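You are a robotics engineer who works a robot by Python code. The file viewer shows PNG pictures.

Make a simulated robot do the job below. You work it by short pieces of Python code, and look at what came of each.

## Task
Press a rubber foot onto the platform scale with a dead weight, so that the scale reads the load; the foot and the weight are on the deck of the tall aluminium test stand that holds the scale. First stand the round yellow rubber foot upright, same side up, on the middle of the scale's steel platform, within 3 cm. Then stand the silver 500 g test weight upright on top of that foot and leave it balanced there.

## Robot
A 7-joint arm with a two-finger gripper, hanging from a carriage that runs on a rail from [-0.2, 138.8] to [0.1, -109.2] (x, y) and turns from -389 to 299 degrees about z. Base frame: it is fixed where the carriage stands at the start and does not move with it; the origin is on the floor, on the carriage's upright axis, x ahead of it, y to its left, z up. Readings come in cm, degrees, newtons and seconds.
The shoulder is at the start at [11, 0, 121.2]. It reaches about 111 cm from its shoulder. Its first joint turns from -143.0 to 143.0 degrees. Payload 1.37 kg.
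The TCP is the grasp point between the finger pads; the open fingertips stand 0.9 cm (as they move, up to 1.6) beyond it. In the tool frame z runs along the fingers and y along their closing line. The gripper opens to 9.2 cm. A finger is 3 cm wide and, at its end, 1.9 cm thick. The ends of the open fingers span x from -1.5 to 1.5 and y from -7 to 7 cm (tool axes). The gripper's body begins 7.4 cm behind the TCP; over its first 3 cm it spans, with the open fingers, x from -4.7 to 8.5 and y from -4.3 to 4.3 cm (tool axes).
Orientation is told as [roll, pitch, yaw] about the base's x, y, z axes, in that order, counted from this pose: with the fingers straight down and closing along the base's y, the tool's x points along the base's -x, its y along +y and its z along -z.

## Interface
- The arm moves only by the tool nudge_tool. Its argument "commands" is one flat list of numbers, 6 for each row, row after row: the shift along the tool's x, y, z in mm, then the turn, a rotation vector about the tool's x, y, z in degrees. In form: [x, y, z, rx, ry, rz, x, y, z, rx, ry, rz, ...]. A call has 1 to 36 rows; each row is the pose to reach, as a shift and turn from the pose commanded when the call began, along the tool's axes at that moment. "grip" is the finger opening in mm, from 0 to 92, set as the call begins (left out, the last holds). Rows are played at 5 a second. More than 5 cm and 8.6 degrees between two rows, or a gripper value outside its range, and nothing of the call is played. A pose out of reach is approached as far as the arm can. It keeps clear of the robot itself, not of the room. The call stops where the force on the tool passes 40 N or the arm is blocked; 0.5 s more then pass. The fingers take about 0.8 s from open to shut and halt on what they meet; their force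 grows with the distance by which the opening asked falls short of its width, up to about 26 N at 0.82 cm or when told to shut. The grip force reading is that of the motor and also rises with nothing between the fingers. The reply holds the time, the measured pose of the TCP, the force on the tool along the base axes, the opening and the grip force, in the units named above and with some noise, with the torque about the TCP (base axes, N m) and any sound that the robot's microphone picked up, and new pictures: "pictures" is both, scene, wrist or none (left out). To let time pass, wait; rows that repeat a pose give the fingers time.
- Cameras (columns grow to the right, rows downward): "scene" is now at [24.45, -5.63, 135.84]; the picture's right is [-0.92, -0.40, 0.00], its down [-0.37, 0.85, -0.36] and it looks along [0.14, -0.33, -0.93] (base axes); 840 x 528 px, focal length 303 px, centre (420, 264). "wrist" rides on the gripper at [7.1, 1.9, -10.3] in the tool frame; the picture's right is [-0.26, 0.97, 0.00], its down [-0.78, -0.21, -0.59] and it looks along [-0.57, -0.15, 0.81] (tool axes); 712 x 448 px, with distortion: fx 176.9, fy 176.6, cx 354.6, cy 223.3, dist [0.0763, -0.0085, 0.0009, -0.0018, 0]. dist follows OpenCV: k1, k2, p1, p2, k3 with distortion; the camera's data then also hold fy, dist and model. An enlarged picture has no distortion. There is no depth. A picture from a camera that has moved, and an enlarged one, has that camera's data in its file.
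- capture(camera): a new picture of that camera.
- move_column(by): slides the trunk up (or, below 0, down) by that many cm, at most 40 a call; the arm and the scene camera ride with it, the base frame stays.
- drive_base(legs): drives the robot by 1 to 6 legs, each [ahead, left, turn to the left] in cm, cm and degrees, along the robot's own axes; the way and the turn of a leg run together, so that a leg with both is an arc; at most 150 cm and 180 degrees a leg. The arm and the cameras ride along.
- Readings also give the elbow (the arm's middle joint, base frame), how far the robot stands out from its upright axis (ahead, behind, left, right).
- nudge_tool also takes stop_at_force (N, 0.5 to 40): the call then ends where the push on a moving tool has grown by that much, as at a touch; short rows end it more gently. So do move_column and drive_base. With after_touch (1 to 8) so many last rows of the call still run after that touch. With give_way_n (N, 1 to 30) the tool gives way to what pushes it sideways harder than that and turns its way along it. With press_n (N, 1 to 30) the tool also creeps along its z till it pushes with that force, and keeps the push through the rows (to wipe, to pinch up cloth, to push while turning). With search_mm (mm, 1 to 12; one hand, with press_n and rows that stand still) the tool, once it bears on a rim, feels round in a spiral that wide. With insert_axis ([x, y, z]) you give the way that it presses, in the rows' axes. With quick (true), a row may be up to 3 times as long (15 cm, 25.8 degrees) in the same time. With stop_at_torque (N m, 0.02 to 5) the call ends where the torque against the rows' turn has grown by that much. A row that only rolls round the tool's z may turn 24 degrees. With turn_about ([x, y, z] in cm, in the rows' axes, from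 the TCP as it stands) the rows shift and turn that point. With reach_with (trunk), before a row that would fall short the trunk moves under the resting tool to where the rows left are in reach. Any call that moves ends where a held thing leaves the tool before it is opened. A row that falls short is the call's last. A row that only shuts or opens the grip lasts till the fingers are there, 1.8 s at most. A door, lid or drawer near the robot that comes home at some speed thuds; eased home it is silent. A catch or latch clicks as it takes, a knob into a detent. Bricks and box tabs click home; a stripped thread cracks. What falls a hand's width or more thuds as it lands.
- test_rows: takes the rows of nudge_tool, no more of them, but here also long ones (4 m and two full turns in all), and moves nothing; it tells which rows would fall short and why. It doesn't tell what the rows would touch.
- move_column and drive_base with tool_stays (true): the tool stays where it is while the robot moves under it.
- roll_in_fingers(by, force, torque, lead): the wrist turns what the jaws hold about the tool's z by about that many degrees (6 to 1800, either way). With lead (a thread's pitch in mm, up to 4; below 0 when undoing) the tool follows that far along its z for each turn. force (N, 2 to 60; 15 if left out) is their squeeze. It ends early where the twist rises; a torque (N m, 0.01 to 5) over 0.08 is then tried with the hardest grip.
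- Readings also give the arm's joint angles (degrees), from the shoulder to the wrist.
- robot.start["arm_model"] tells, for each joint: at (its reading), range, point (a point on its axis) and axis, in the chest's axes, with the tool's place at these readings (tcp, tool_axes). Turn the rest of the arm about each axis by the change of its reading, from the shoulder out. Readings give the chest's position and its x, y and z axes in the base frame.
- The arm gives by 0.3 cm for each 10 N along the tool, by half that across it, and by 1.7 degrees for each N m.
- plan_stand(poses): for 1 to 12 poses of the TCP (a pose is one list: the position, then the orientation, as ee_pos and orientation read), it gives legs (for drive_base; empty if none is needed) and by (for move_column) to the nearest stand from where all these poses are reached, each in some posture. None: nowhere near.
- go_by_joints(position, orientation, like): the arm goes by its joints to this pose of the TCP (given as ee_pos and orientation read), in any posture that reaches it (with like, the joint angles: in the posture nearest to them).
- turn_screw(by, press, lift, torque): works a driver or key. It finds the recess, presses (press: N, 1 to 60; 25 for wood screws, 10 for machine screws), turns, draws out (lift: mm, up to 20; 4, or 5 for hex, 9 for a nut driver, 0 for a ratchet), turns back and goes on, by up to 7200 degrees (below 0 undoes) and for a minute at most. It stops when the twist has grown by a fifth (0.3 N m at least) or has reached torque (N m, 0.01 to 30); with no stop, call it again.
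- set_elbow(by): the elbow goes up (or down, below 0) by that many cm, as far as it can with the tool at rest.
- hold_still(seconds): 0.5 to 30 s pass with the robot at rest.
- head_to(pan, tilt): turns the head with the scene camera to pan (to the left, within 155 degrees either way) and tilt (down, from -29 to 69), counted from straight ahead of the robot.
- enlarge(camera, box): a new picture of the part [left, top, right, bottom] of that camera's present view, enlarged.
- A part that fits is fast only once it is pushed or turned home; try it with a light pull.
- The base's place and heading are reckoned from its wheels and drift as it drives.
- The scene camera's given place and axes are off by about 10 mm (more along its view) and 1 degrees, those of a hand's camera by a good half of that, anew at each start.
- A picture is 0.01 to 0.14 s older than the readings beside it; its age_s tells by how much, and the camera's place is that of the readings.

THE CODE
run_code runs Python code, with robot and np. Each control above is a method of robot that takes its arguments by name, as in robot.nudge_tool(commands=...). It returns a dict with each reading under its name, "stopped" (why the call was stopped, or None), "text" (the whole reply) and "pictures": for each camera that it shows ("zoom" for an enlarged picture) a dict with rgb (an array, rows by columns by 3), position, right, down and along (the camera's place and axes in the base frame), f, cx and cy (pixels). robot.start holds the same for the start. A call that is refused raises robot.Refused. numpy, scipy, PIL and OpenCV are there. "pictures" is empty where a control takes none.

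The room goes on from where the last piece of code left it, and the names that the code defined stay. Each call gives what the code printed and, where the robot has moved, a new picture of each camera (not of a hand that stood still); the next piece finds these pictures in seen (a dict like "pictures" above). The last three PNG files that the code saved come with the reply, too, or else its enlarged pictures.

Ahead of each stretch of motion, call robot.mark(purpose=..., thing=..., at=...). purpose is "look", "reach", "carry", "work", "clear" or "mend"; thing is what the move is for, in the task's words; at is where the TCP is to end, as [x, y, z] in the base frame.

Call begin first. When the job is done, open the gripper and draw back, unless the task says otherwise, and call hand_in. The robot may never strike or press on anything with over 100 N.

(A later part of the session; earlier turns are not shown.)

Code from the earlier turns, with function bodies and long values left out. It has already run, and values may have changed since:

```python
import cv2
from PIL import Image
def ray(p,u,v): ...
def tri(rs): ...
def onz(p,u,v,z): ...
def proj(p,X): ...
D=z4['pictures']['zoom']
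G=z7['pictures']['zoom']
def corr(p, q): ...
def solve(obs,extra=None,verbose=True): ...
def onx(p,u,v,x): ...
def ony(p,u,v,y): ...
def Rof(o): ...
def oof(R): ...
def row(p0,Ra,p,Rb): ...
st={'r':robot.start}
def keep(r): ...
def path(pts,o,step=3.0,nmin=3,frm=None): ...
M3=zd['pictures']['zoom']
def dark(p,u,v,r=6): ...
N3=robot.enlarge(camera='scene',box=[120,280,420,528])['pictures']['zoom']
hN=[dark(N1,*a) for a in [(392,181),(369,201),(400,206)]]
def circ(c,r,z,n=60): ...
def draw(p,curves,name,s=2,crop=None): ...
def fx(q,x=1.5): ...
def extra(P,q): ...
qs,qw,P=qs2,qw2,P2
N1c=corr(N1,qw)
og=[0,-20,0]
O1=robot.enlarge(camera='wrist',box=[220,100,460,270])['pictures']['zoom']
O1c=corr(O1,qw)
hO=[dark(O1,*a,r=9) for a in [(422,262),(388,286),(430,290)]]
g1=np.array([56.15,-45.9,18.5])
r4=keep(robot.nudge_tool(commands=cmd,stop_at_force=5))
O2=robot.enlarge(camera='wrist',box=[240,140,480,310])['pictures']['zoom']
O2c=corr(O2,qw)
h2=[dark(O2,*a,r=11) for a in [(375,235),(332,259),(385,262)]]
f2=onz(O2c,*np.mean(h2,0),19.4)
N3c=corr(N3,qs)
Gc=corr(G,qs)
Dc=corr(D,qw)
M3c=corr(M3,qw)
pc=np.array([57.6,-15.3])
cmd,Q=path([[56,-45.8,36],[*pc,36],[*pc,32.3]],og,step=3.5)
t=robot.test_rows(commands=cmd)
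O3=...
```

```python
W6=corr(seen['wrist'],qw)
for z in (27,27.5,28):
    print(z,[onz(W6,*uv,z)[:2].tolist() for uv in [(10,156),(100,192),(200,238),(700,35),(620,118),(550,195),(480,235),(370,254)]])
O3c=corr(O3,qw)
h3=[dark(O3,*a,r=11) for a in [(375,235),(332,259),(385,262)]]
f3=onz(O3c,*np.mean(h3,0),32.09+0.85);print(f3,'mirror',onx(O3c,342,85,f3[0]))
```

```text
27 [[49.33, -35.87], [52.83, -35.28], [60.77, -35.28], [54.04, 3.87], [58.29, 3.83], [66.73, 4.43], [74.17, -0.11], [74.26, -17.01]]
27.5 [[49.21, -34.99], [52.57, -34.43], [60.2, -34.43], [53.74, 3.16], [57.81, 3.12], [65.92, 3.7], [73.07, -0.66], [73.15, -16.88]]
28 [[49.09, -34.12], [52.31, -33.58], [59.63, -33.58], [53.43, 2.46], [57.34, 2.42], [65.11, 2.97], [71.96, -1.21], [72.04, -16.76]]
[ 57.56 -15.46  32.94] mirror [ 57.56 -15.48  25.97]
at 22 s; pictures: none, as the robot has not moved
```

```python
def down(zs,xy=None,o=None):
    p0=np.array(st['r']['ee_pos'],float);Ra=Rof(st['r']['orientation']);Rb=Ra if o is None else Rof(o)
    xy=p0[:2] if xy is None else xy
    return [float(a) for z in zs for a in row(p0,Ra,[xy[0],xy[1],z],Rb)]
r7=keep(robot.nudge_tool(commands=down([31.65,31.2,30.85,30.6]+list(np.arange(30.4,29.0,-0.15))),stop_at_force=2.5))
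print(r7['text'])
O5=robot.enlarge(camera='wrist',box=[240,120,480,290])['pictures']['zoom']
```

```text
{'stopped': "stopped in row 9: the force on the tool changed by as much as was asked; the commanded pose now lies on the row's line, as far along as the tool got", 'clock': 24.7, 'ee_pos': [57.43, -15.44, 30.2], 'orientation': [0.0, -19.9, 0.1], 'ft_force': [-0.2, 0.8, 0.2], 'ft_torque': [-0.03, 0.01, -0.02], 'width': 4.52, 'gripper_force': 11.0, 'joint angles': [-17.9, 8.1, -11.1, 10.7, -34.9, -18.2, 40.3], 'elbow': [31.63, -26.34, 64.17], 'trunk travel left (down, up)': [-0.1, 58.0], 'robot x, y, heading': [0.34, -43.55, -0.7]} {}
clock: 24.7
ee_pos: [57.43, -15.44, 30.2]
orientation: [0.0, -19.9, 0.1]
ft_force: [-0.2, 0.8, 0.2]
ft_torque: [-0.03, 0.01, -0.02]
width: 4.52
gripper_force: 11.0
joint angles: [-17.9, 8.1, -11.1, 10.7, -34.9, -18.2, 40.3]
elbow: [31.63, -26.34, 64.17]
joints allow a turn about the tool's z of: [130.0, -210.0]
trunk travel left (down, up): [-0.1, 58.0]
robot x, y, heading: [0.34, -43.55, -0.7]
stands out: [59.1, 14.0, 35.8, 11.1]
chest position: [0.21, -43.81, 108.39]
chest axes: [[0.9999, -0.0141, 0.0], [0.0141, 0.9999, 0.0], [0.0, 0.0, 1.0]]
head pan, tilt: [-66.5, 68.8]
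stopped in row 9: the force on the tool changed by as much as was asked; the commanded pose now lies on the row's line, as far along as the tool got
at 25 s; pictures: scene, wrist, 090_zoom.png
```

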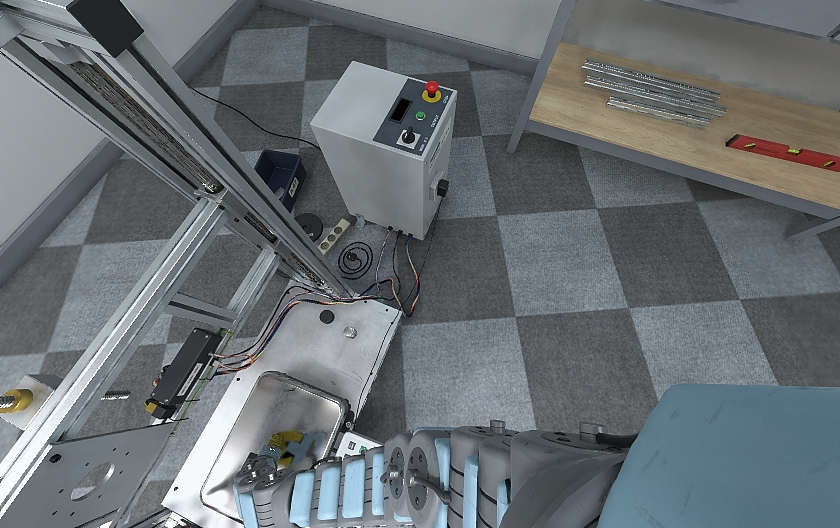

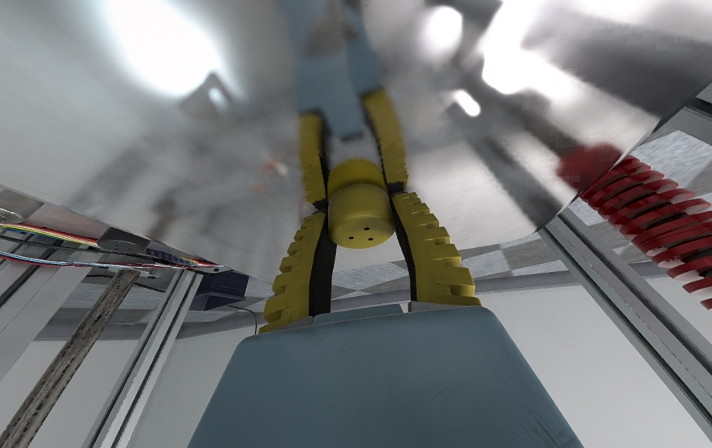

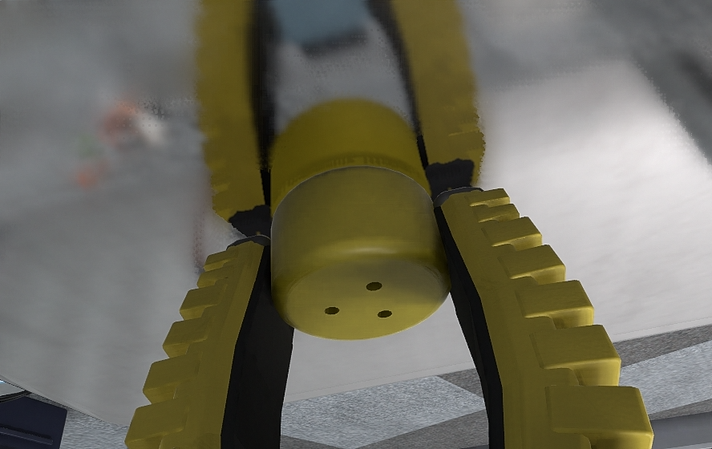

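```python
robot.mark(purpose='clear',thing='yellow rubber foot',at=[56.0,-15.4,35.0])
r8=keep(robot.nudge_tool(commands=[0]*6,grip=66))
O6=robot.enlarge(camera='wrist',box=[240,120,480,290])['pictures']['zoom']
cmd,Q=path([[56.0,-15.45,35.0]],og,step=2.5)
r9=keep(robot.nudge_tool(commands=cmd,pictures='wrist'))
O7=robot.enlarge(camera='wrist',box=[240,100,480,270])['pictures']['zoom']
robot.mark(purpose='reach',thing='silver 500 g test weight',at=[53.9,-55.15,20.9])
cmd,Q=path([[52,-55.15,38],[52.2,-55.15,25.8]],og,step=4)
print(Q.round(1).tolist())
t=robot.test_rows(commands=cmd);print(t['text'])
ok=all(q[2]>32.5 for q in Q if q[1]>-42)
if 'every row' in t['text'] and ok and r9['stopped'] is None:
    r10=keep(robot.nudge_tool(commands=cmd,grip=60))
    O8=robot.enlarge(camera='wrist',box=[260,120,460,260])['pictures']['zoom']
```

```text
{'stopped': None, 'clock': 25.3, 'ee_pos': [57.51, -15.31, 30.15], 'orientation': [0.0, -19.9, 0.1], 'ft_force': [-0.7, 0.5, 0.6], 'ft_torque': [0.03, -0.03, 0.0], 'width': 6.67, 'gripper_force': 1.5, 'joint angles': [-17.9, 8.2, -11.1, 10.7, -35.0, -18.2, 40.5], 'elbow': [31.63, -26.34, 64.17], 'trunk travel left (down, up)': [-0.1, 58.0], 'robot x, y, heading': [0.34, -43.55, -0.7]} {'mean force': [0.02, -0.15, 0.3]}
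{'stopped': None, 'clock': 26.6, 'ee_pos': [56.0, -15.59, 34.92], 'orientation': [-0.2, -20.3, 0.2], 'ft_force': [0.3, 0.6, 0.4], 'ft_torque': [0.0, 0.0, 0.03], 'width': 6.67, 'gripper_force': 1.4, 'joint angles': [-20.1, 5.2, -12.9, 16.6, -35.7, -22.3, 31.9], 'elbow': [27.63, -25.97, 64.61], 'trunk travel left (down, up)': [-0.1, 58.0], 'robot x, y, heading': [0.34, -43.55, -0.7]} {}
[[56.0, -16.0, 35.0], [55.8, -17.3, 35.0], [55.6, -19.2, 35.2], [55.4, -21.7, 35.3], [55.1, -24.7, 35.4], [54.7, -28.1, 35.5], [54.4, -31.7, 35.5], [54.0, -35.5, 35.4], [53.6, -39.4, 35.1], [53.3, -43.2, 34.6], [52.9, -46.7, 33.8], [52.6, -49.9, 32.7], [52.4, -52.5, 31.1], [52.2, -54.2, 29.2], [52.2, -54.9, 27.5], [52.2, -55.1, 26.2], [52.2, -55.2, 25.8]]
every row is in reach
{'stopped': None, 'clock': 30.6, 'ee_pos': [52.28, -55.09, 25.74], 'orientation': [-0.1, -19.9, 0.1], 'ft_force': [0.0, -0.6, 0.5], 'ft_torque': [0.01, 0.0, 0.0], 'width': 6.09, 'gripper_force': 1.4, 'joint angles': [8.8, 0.8, 4.9, 17.5, 15.7, -17.8, -15.6], 'elbow': [23.49, -50.45, 58.98], 'trunk travel left (down, up)': [-0.1, 58.0], 'robot x, y, heading': [0.34, -43.55, -0.7]} {}
at 31 s; pictures: scene, wrist, 093_zoom.png, 095_zoom.png, 098_zoom.png
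```

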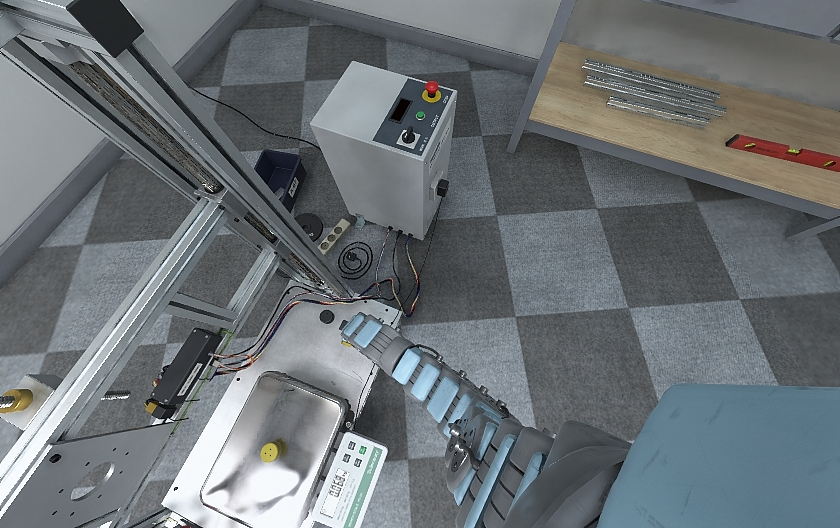

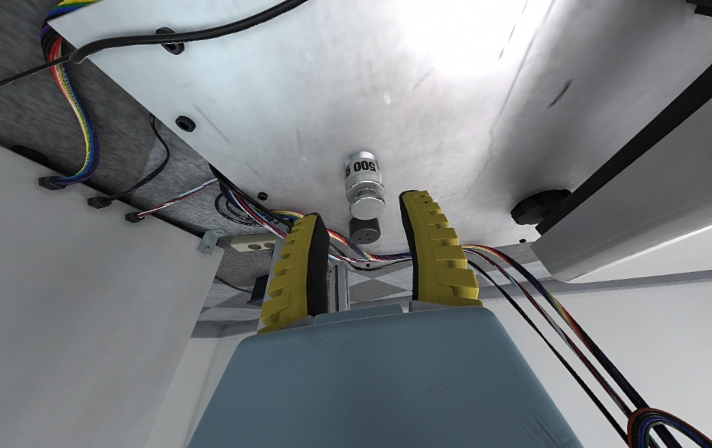

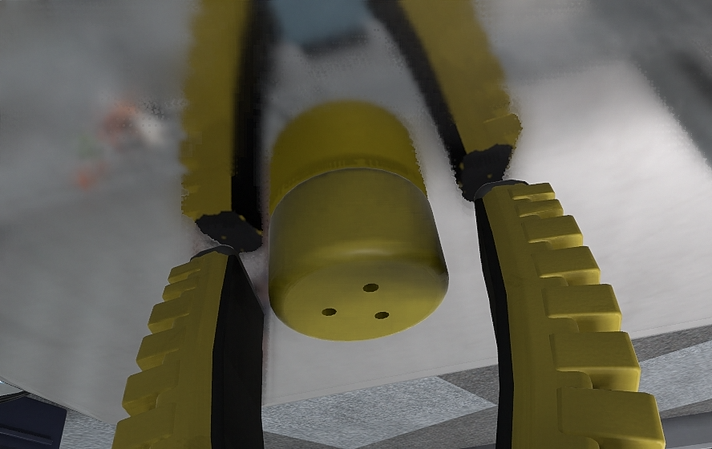

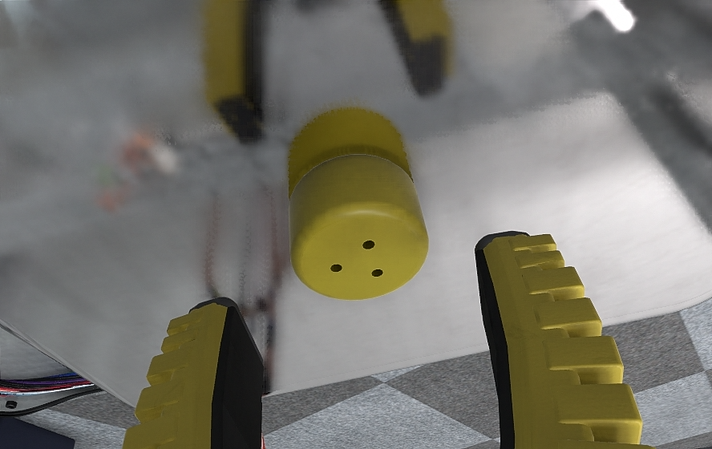

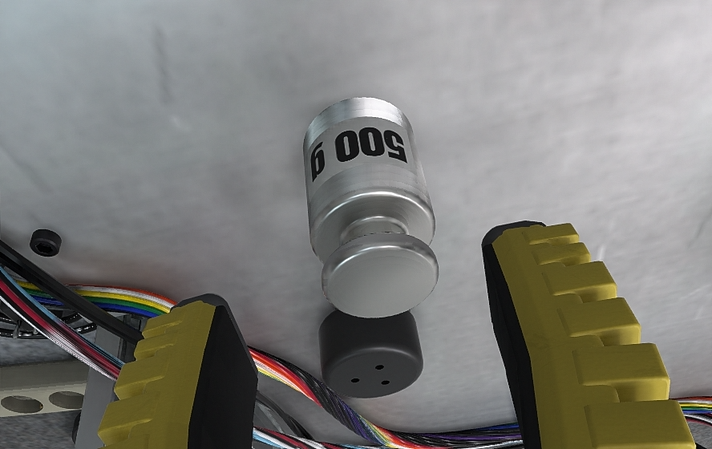

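```python
O6c=corr(O6,qw);O7c=corr(O7,qw);O8c=corr(O8,qw)
h6=np.mean([dark(O6,*a,r=11) for a in [(371,287),(329,312),(381,315)]],0)
h7=np.mean([dark(O7,*a,r=9) for a in [(369,244),(336,268),(377,272)]],0)
print('foot',tri([ray(O6c,*h6),ray(O7c,*h7)]),onz(O6c,*h6,31.0),onz(O7c,*h7,31.0))
print('weight',tri([ray(N1c,187,263.5),ray(O1c,119,387),ray(O8c,380,282)]),onz(O8c,380,282,22.75))
w2=onz(O8c,380,282,22.75)
draw(O8c,[circ(w2,1.75,22.5),circ(w2,2.0,16.6),circ(w2,2.0,20.7),w2],'o.png',crop=[200,60,560,360])
O9=robot.enlarge(camera='scene',box=[180,360,400,528])['pictures']['zoom'];O9c=corr(O9,qs)
Image.fromarray(O9['rgb']).save('o2.png')
```

```text
foot (array([ 56.81, -15.52,  31.49]), [0.03, 0.03]) [ 57.64 -15.67  31.  ] [ 57.39 -15.55  31.  ]
weight (array([ 54.11, -54.82,  22.92]), [0.08, 0.15, 0.09]) [ 54.44 -54.8   22.75]
at 31 s; pictures: o.png, o2.png
```

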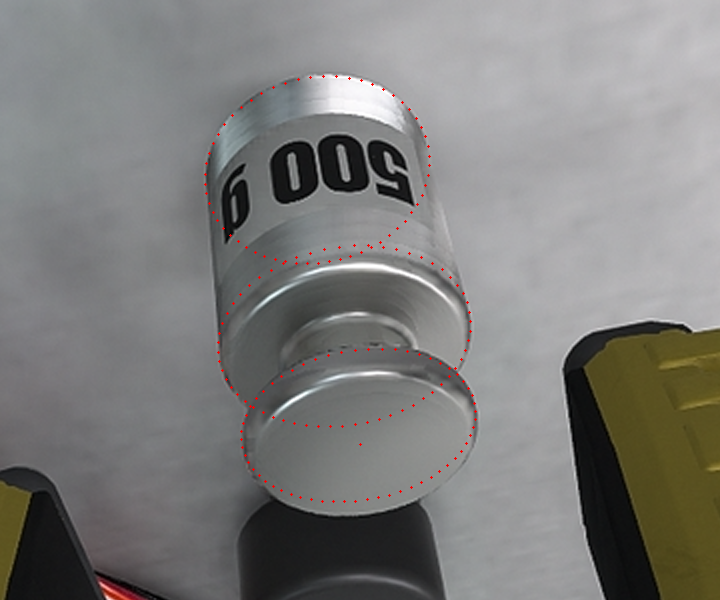

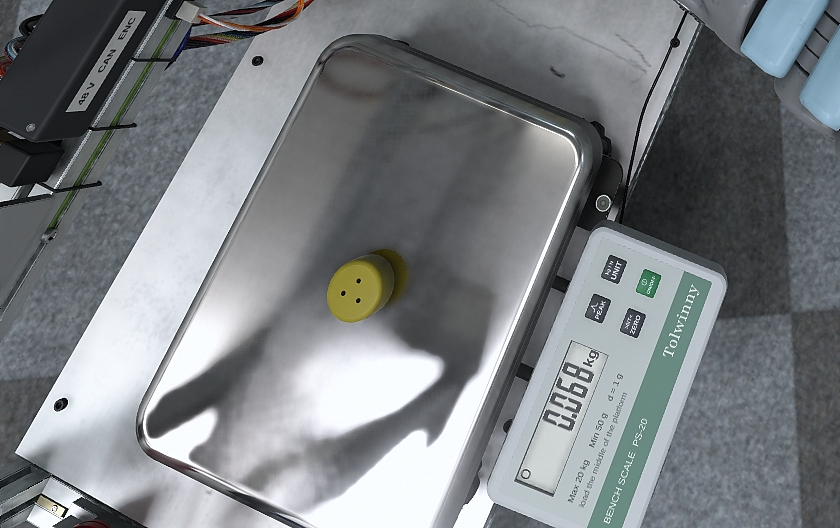

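```python
print('foot',onz(O9c,353.5,291.5,31),'edges',[onz(O9c,*uv,28)[:2].tolist() for uv in [(470,88),(230,238),(515,325),(260,510)]])
g2=np.array([53.95,-54.9,20.9])
cmd,Q=path([g2],og,step=1.5)
r11=keep(robot.nudge_tool(commands=cmd,stop_at_force=5))
P1=robot.enlarge(camera='wrist',box=[240,140,480,310])['pictures']['zoom']
if r11['stopped'] is None:
    r12=keep(robot.nudge_tool(commands=[0]*6,grip=22))
    P2_=robot.enlarge(camera='wrist',box=[240,140,480,310])['pictures']['zoom']
```

```text
foot [ 57.63 -15.36  31.  ] edges [[57.27, -33.81], [71.89, -13.66], [43.35, -17.62], [57.34, 2.99]]
{'stopped': None, 'clock': 33.2, 'ee_pos': [53.85, -54.82, 20.82], 'orientation': [-0.1, -19.8, 0.1], 'ft_force': [0.4, 0.0, 0.3], 'ft_torque': [-0.03, -0.01, 0.01], 'width': 6.09, 'gripper_force': 1.8, 'joint angles': [7.3, 4.3, 4.0, 11.0, 17.3, -12.8, -20.4], 'elbow': [27.83, -50.56, 58.49], 'trunk travel left (down, up)': [-0.1, 58.0], 'robot x, y, heading': [0.34, -43.55, -0.7]} {}
{'stopped': None, 'clock': 34.1, 'ee_pos': [53.79, -54.8, 20.99], 'orientation': [-0.1, -19.8, 0.1], 'ft_force': [-1.8, 1.1, 4.2], 'ft_torque': [-0.06, 0.01, -0.02], 'width': 3.09, 'gripper_force': 25.5, 'joint angles': [7.3, 4.2, 4.0, 11.1, 17.1, -12.9, -20.2], 'elbow': [27.86, -50.49, 58.62], 'trunk travel left (down, up)': [-0.1, 58.0], 'robot x, y, heading': [0.34, -43.55, -0.7]} {'mean force': [-0.71, 0.19, 0.5]}
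at 34 s; pictures: scene, wrist, 102_zoom.png, 104_zoom.png
```

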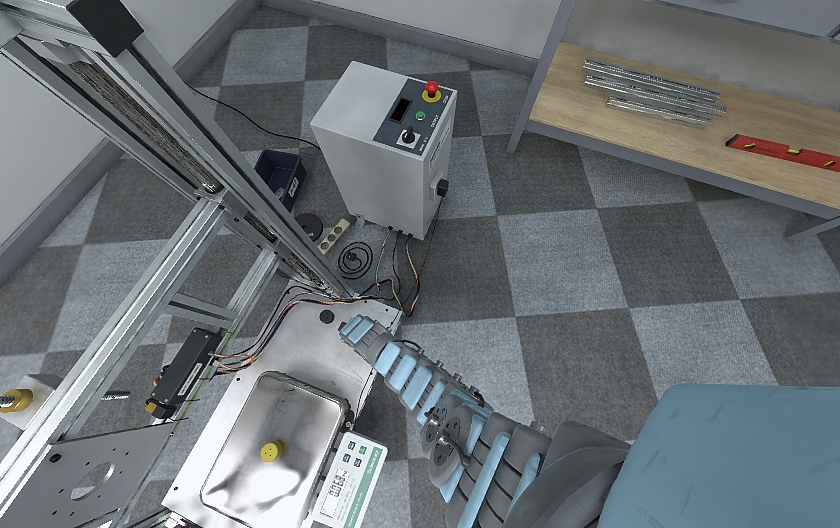

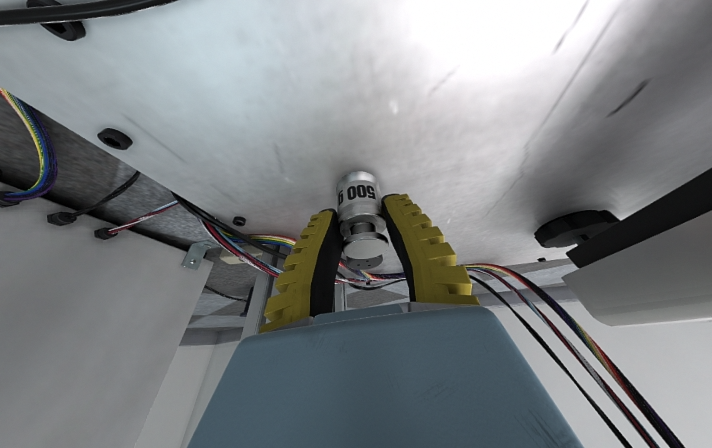

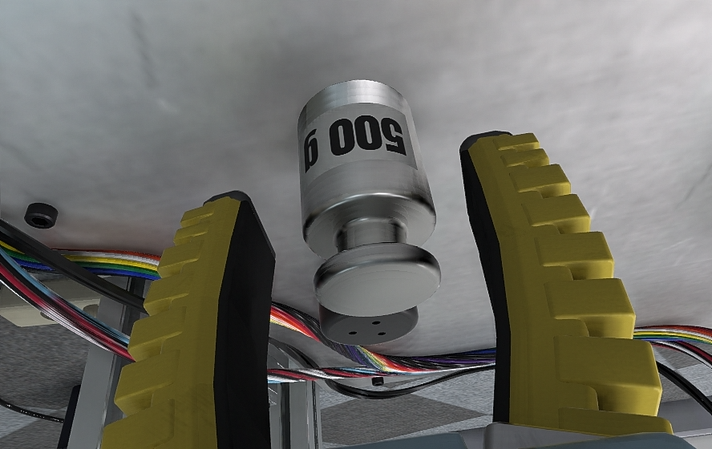

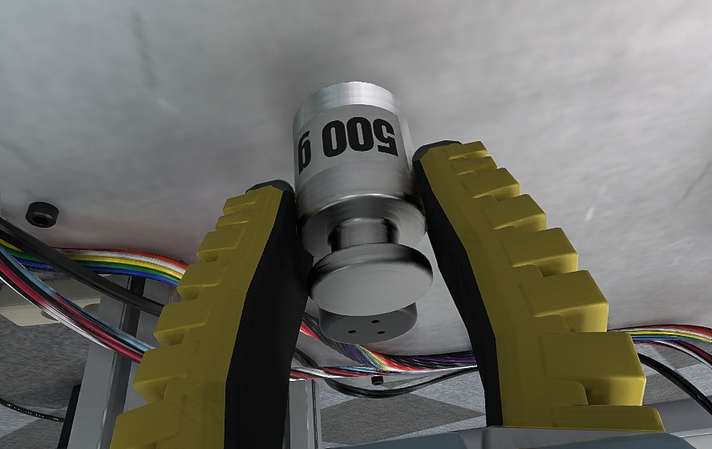

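```python
robot.mark(purpose='carry',thing='silver 500 g test weight',at=[57.0,-15.45,35.5])
cmd,Q=path([[53.8,-54.8,39.5],[57.0,-15.45,40],[57.0,-15.45,37.5]],og,step=3.2)
t=robot.test_rows(commands=cmd);print(t['text'],len(Q))
if 'every row' in t['text']:
    r13=keep(robot.nudge_tool(commands=cmd))
    P3=robot.enlarge(camera='wrist',box=[240,140,480,310])['pictures']['zoom']
    P4=robot.enlarge(camera='wrist',box=[290,115,430,275])['pictures']['zoom']
    P5=robot.enlarge(camera='scene',box=[225,415,325,495])['pictures']['zoom']
```

```text
every row is in reach 25
{'stopped': 'stopped in row 9: the held thing left the tool; the commanded pose is now the measured one', 'clock': 36.2, 'ee_pos': [54.03, -50.68, 34.09], 'orientation': [0.0, -20.0, -0.1], 'ft_force': [0.1, 0.0, 0.7], 'ft_torque': [-0.03, -0.03, -0.02], 'width': 2.26, 'gripper_force': 2.5, 'joint angles': [6.9, -0.9, 3.0, 23.9, 8.6, -24.4, -7.4], 'elbow': [22.75, -48.19, 60.98], 'trunk travel left (down, up)': [-0.1, 58.0], 'robot x, y, heading': [0.34, -43.55, -0.7]} {}
at 36 s; pictures: scene, wrist, 108_zoom.png, 109_zoom.png, 110_zoom.png
```

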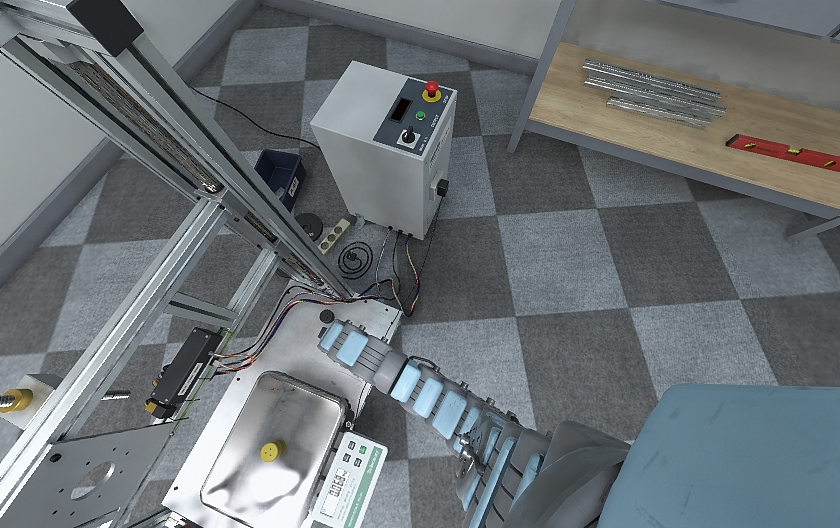

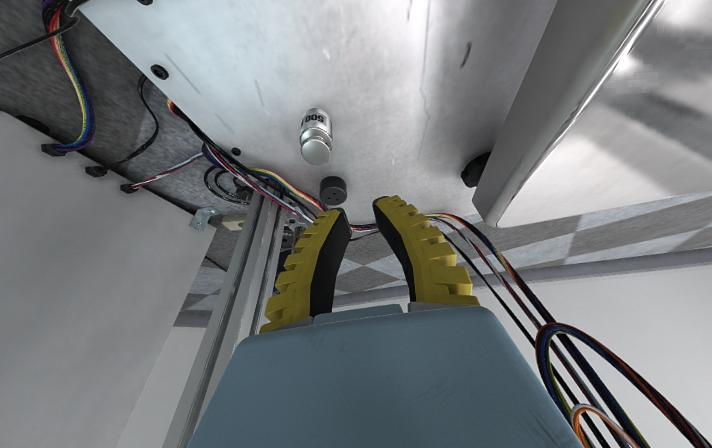

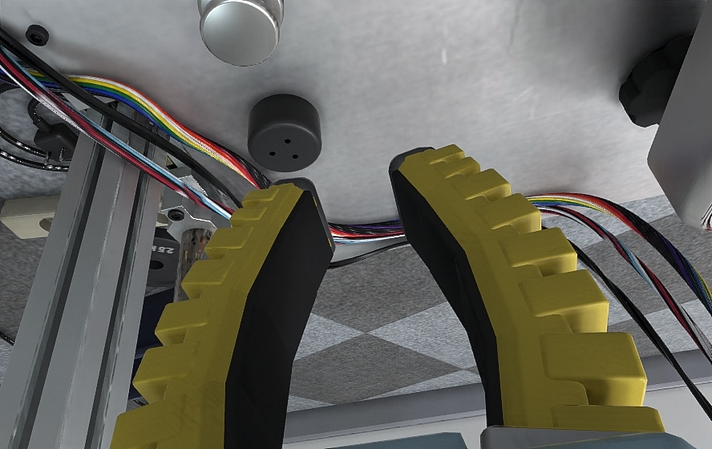

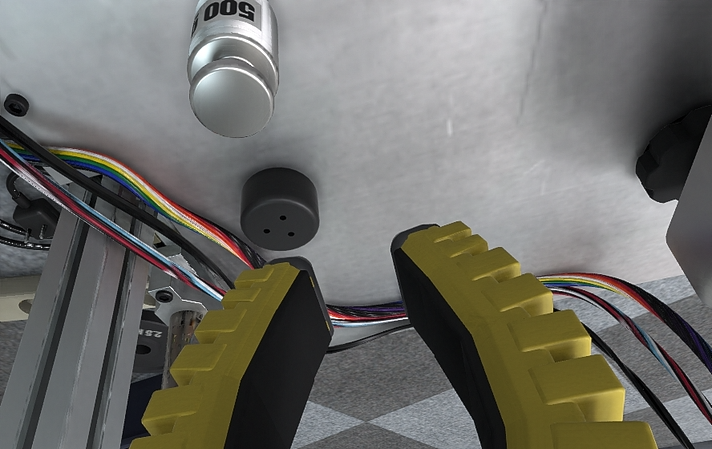

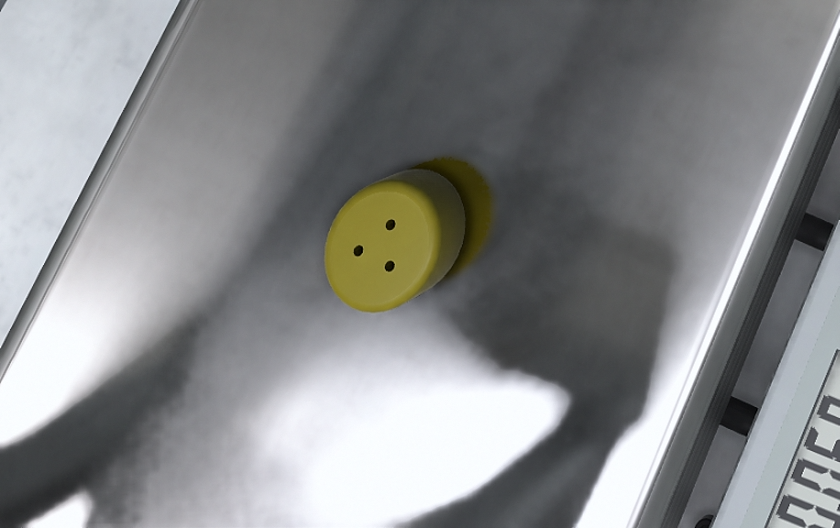

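```python
print(r13['text'])
Q1=robot.enlarge(camera='wrist',box=[265,95,375,215])['pictures']['zoom'];Q1c=corr(Q1,qw)
draw(Q1c,[circ(w2,1.75,22.5),circ(w2,2.0,16.6),circ(w2,2.0,20.7),w2],'o.png')
def up(p,box,s,name,gam=0.55):
    a=p['rgb'][box[1]:box[3],box[0]:box[2]];a=(255*(a/255.)**gam).astype(np.uint8)
    Image.fromarray(cv2.resize(a,None,fx=s,fy=s,interpolation=cv2.INTER_CUBIC)).save(name)
up(O6,[160,110,560,360],3,'o2.png')
up(P2_,[200,60,540,360],3,'o3.png')
```

```text
clock: 36.2
ee_pos: [54.03, -50.68, 34.09]
orientation: [0.0, -20.0, -0.1]
ft_force: [0.1, 0.0, 0.7]
ft_torque: [-0.03, -0.03, -0.02]
width: 2.26
gripper_force: 2.5
joint angles: [6.9, -0.9, 3.0, 23.9, 8.6, -24.4, -7.4]
elbow: [22.75, -48.19, 60.98]
joints allow a turn about the tool's z of: [240.0, -220.0]
trunk travel left (down, up): [-0.1, 58.0]
robot x, y, heading: [0.34, -43.55, -0.7]
stands out: [56.1, 14.0, 10.0, 11.1]
chest position: [0.2, -43.79, 108.39]
chest axes: [[0.9999, -0.0141, -0.0001], [0.0141, 0.9999, 0.0002], [0.0001, -0.0002, 1.0]]
head pan, tilt: [-66.5, 68.8]
stopped in row 9: the held thing left the tool; the commanded pose is now the measured one
at 36 s; pictures: o.png, o2.png, o3.png
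```

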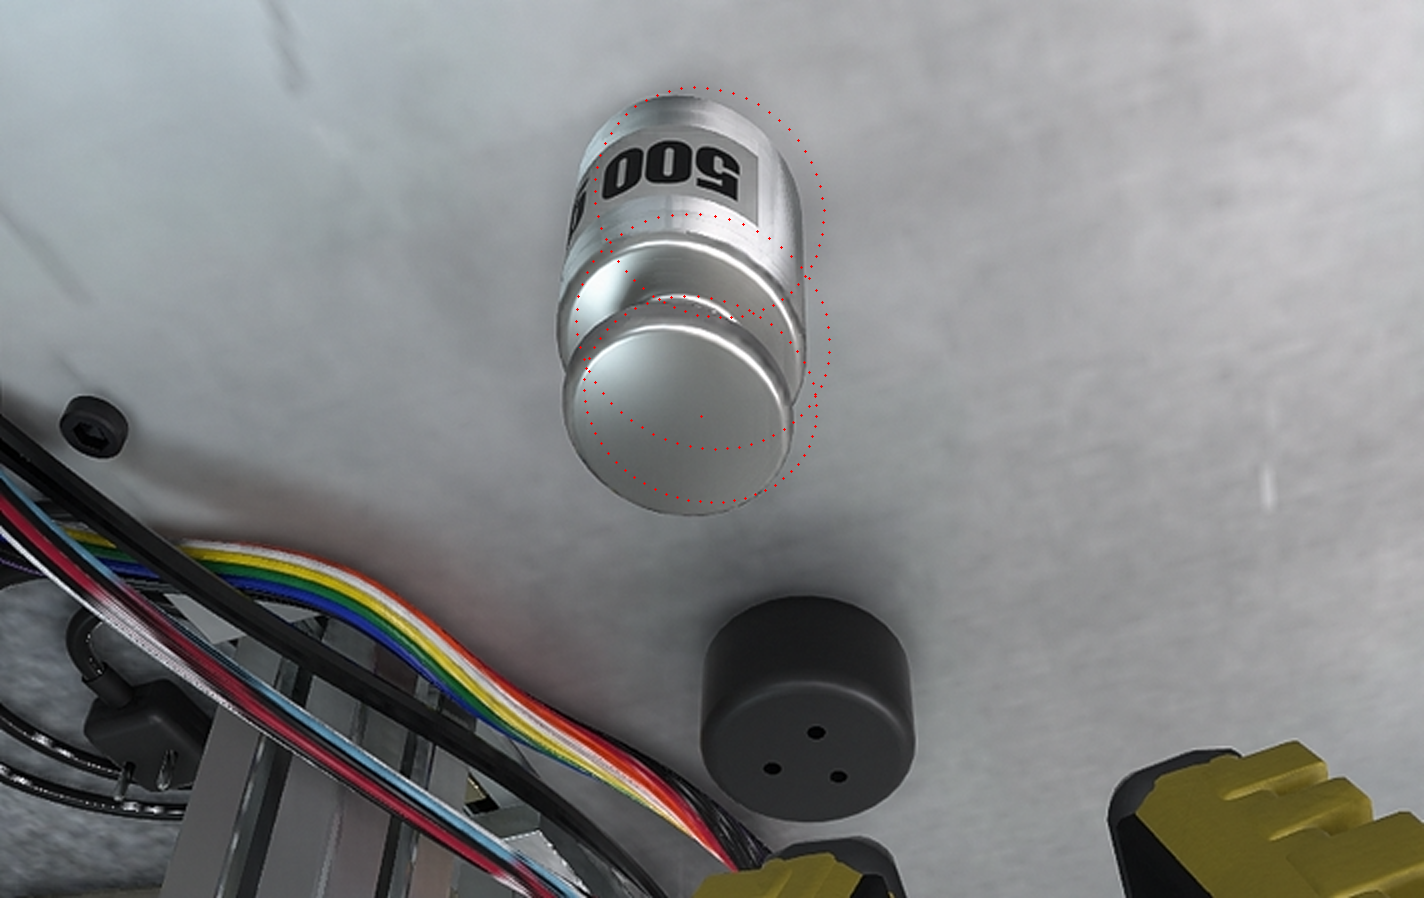

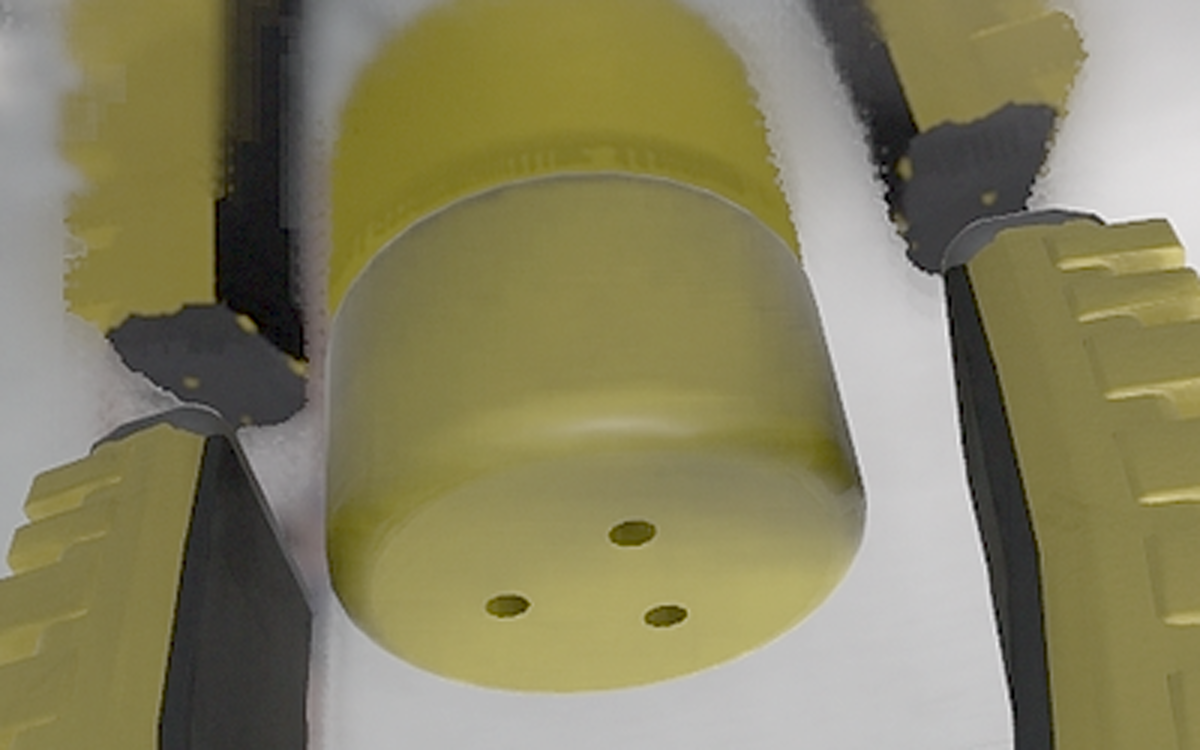

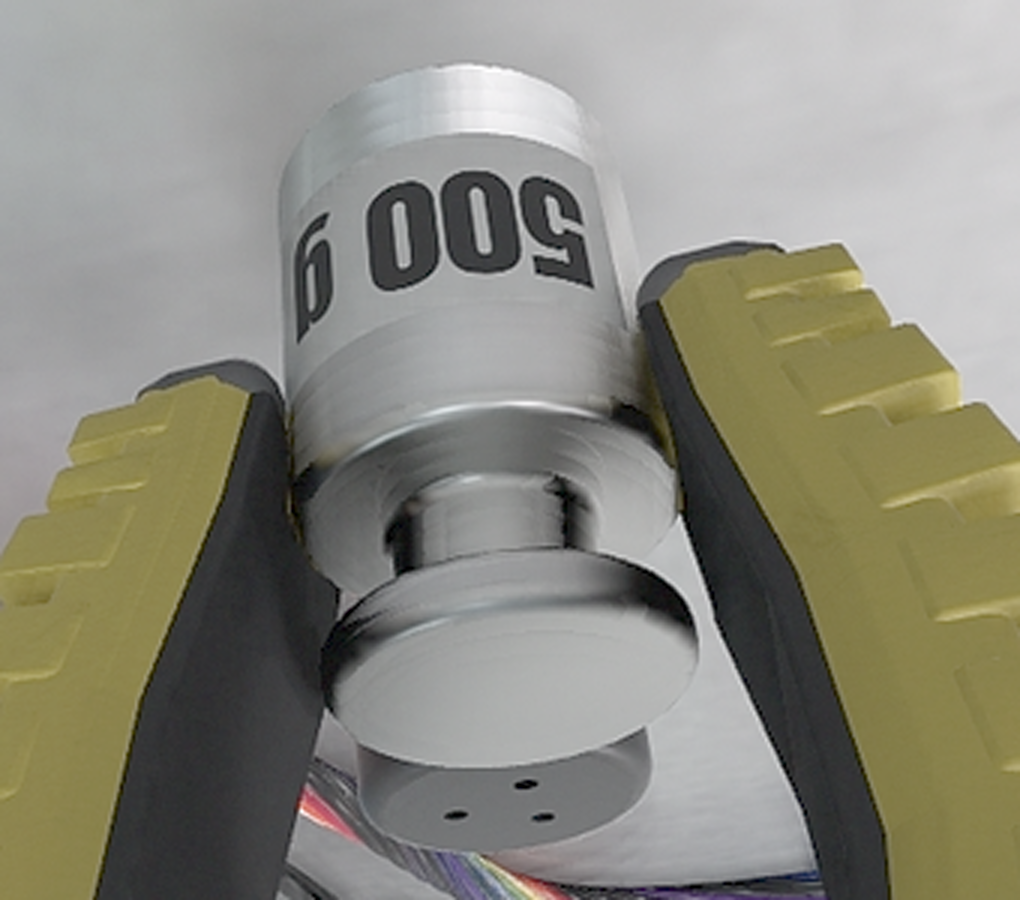

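```python
w3=onz(Q1c,339,210,22.8);print(w3)
g2=np.array([54.4,-55.05,19.0])
robot.mark(purpose='mend',thing='silver 500 g test weight',at=[float(a) for a in g2])
cmd,Q=path([[53.8,-55.05,30],[54.0,-55.05,25],g2],og,step=2.2)
t=robot.test_rows(commands=cmd);print(t['text'],len(Q))
if 'every row' in t['text']:
    r14=keep(robot.nudge_tool(commands=cmd,grip=62))
    Q2=robot.enlarge(camera='wrist',box=[240,140,480,310])['pictures']['zoom'];Q2c=corr(Q2,qw)
    draw(Q2c,[circ(w3,1.75,22.5),circ(w3,2.0,16.6),circ(w3,2.0,20.7),w3],'o.png')
```

```text
[ 54.38 -55.15  22.8 ]
every row is in reach 12
{'stopped': None, 'clock': 39.1, 'ee_pos': [54.53, -55.09, 19.17], 'orientation': [0.0, -20.0, -0.1], 'ft_force': [0.2, 0.3, 0.6], 'ft_torque': [0.0, 0.0, 0.02], 'width': 6.28, 'gripper_force': 1.7, 'joint angles': [8.1, 6.5, 3.4, 7.1, 20.3, -9.9, -26.0], 'elbow': [30.43, -50.51, 58.8], 'trunk travel left (down, up)': [-0.1, 58.0], 'robot x, y, heading': [0.34, -43.55, -0.7]} {}
at 39 s; pictures: scene, wrist, o.png
```

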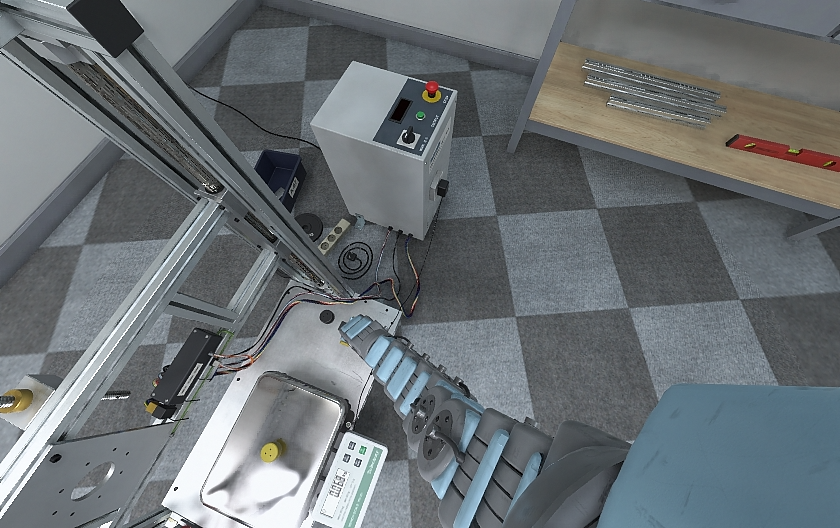

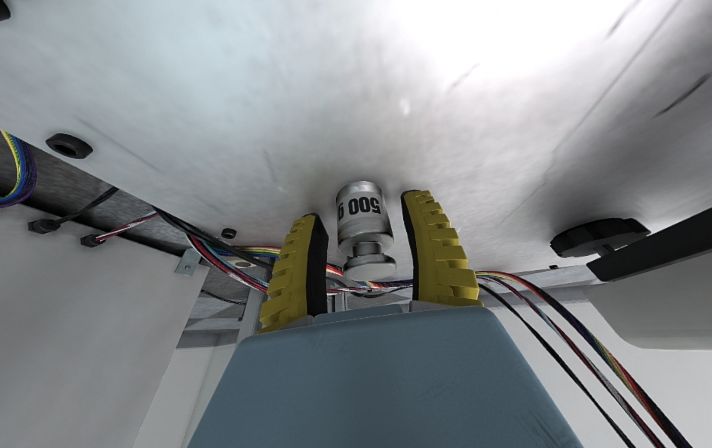

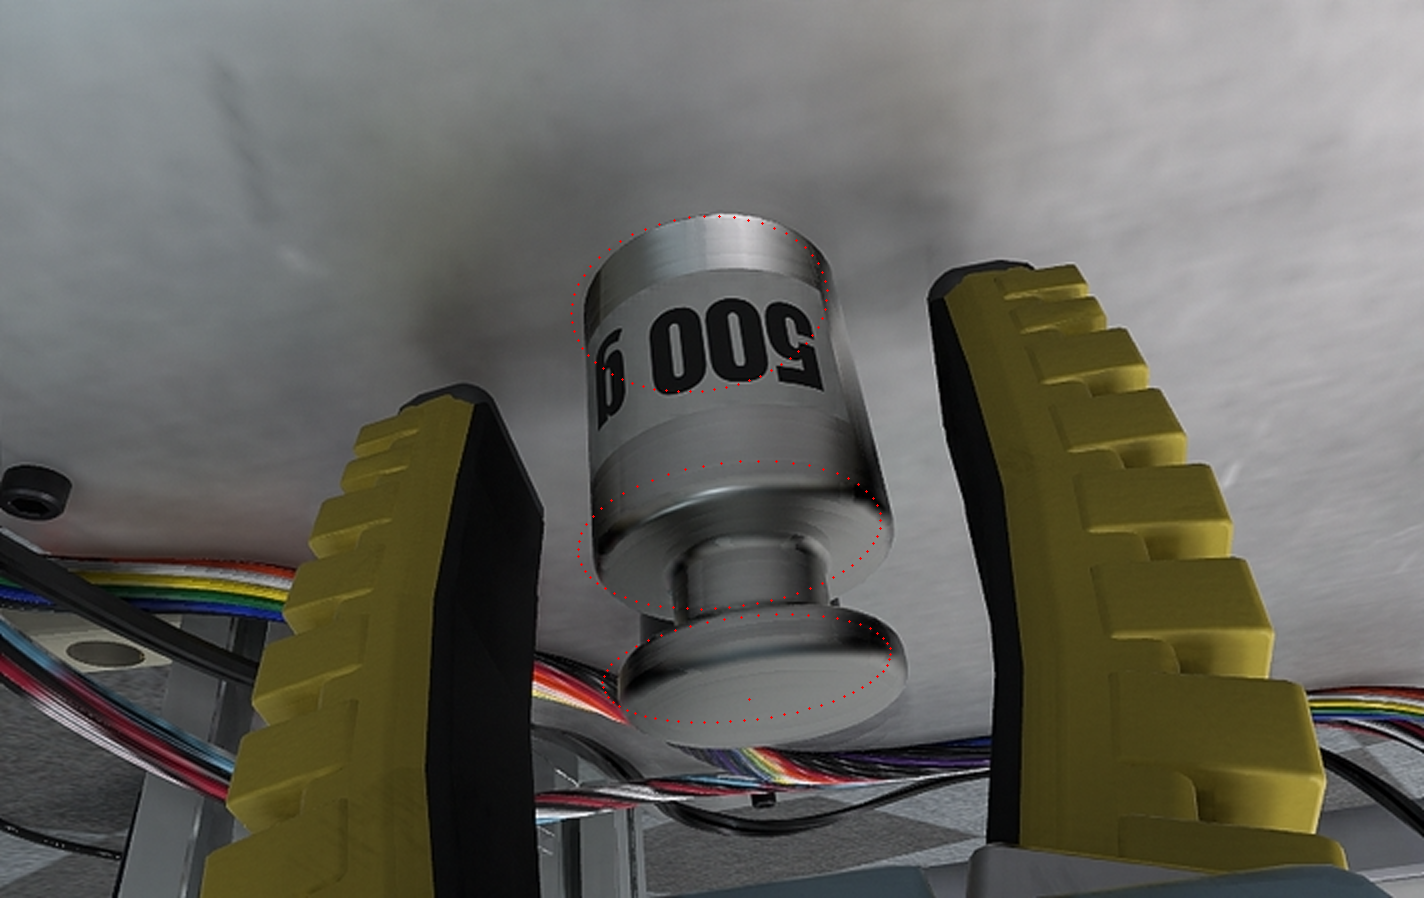

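```python
r15=keep(robot.nudge_tool(commands=[0]*6,grip=0))
Q3=robot.enlarge(camera='wrist',box=[240,140,480,310])['pictures']['zoom']
robot.mark(purpose='carry',thing='silver 500 g test weight',at=[57.5,-15.5,33.6])
z=r15['ee_pos'][2]
r16=keep(robot.nudge_tool(commands=down([z+a for a in (0.15,0.45,0.85,1.25,1.5)])))
Q4=robot.enlarge(camera='wrist',box=[240,140,480,310])['pictures']['zoom']
```

```text
{'stopped': None, 'clock': 39.9, 'ee_pos': [54.41, -55.06, 19.2], 'orientation': [0.1, -19.9, -0.2], 'ft_force': [-2.7, 1.1, 6.1], 'ft_torque': [0.06, 0.02, -0.03], 'width': 2.96, 'gripper_force': 27.7, 'joint angles': [8.0, 6.3, 3.5, 7.4, 20.2, -10.2, -25.8], 'elbow': [30.13, -50.64, 58.78], 'trunk travel left (down, up)': [-0.1, 58.0], 'robot x, y, heading': [0.34, -43.55, -0.7]} {'mean force': [-1.04, 0.57, 3.29]}
{'stopped': None, 'clock': 41.1, 'ee_pos': [54.43, -54.92, 20.48], 'orientation': [0.0, -20.1, -0.1], 'ft_force': [0.2, -0.2, -4.5], 'ft_torque': [0.01, -0.01, -0.01], 'width': 2.94, 'gripper_force': 28.3, 'joint angles': [7.3, 5.0, 4.0, 9.9, 18.4, -12.0, -21.9], 'elbow': [28.85, -50.58, 58.89], 'trunk travel left (down, up)': [-0.1, 58.0], 'robot x, y, heading': [0.34, -43.55, -0.7]} {}
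at 41 s; pictures: scene, wrist, 118_zoom.png, 120_zoom.png
```

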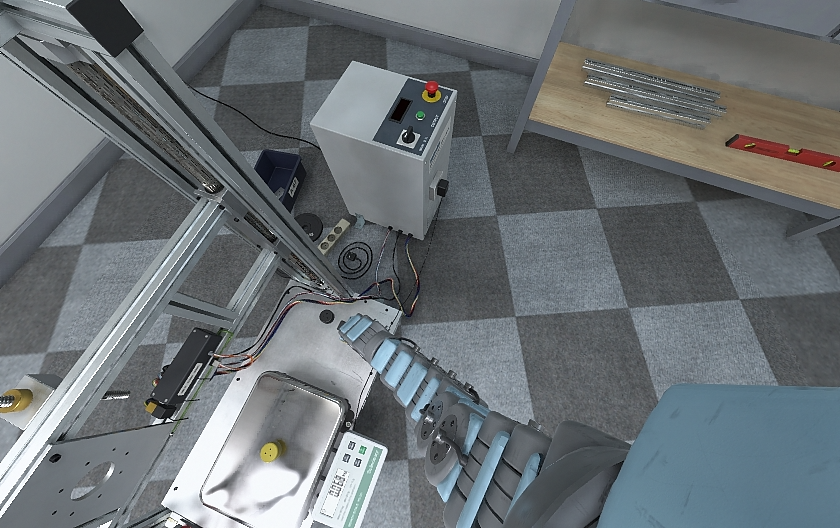

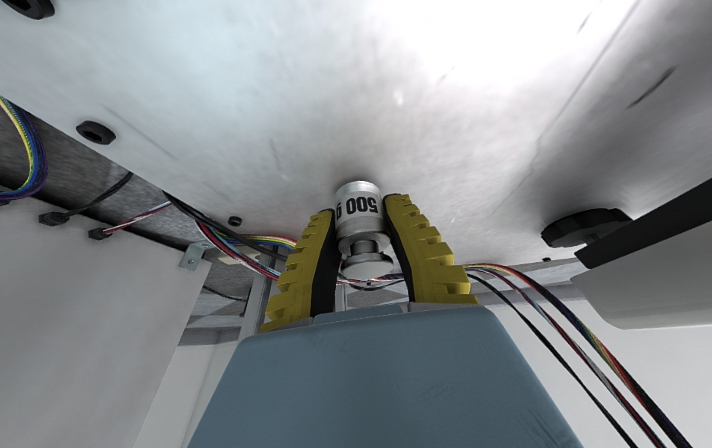

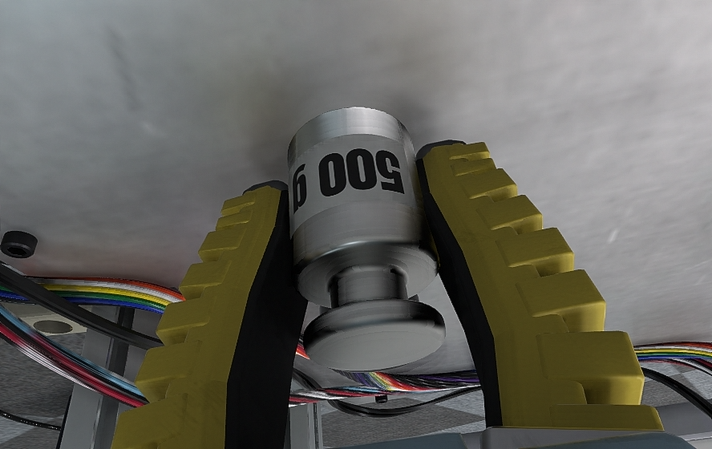

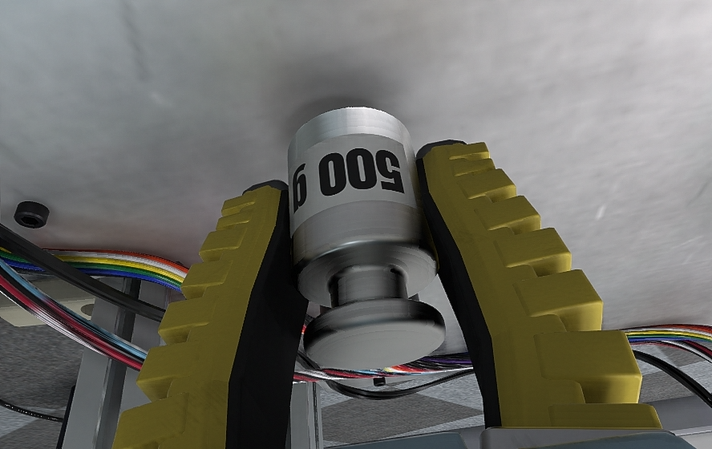

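```python
cmd,Q=path([[54.4,-54.9,37],[57.5,-15.5,38],[57.5,-15.5,36.2]],og,step=2.4)
t=robot.test_rows(commands=cmd);print(t['text'],len(Q))
if 'every row' in t['text']:
    r17=keep(robot.nudge_tool(commands=cmd))
    Q5=robot.enlarge(camera='wrist',box=[240,140,480,310])['pictures']['zoom']
    Q6=robot.enlarge(camera='wrist',box=[290,115,430,285])['pictures']['zoom']
    Q7=robot.enlarge(camera='scene',box=[225,415,325,495])['pictures']['zoom']
```

```text
every row is in reach 32
{'stopped': None, 'clock': 48.6, 'ee_pos': [57.37, -15.78, 36.33], 'orientation': [0.1, -20.0, -0.1], 'ft_force': [-0.5, -0.1, -4.5], 'ft_torque': [0.01, -0.01, 0.02], 'width': 2.94, 'gripper_force': 27.8, 'joint angles': [-22.0, 5.9, -11.3, 17.0, -31.9, -23.4, 31.5], 'elbow': [28.79, -26.02, 64.96], 'trunk travel left (down, up)': [-0.1, 58.0], 'robot x, y, heading': [0.34, -43.55, -0.7]} {}
at 49 s; pictures: scene, wrist, 124_zoom.png, 125_zoom.png, 126_zoom.png
```

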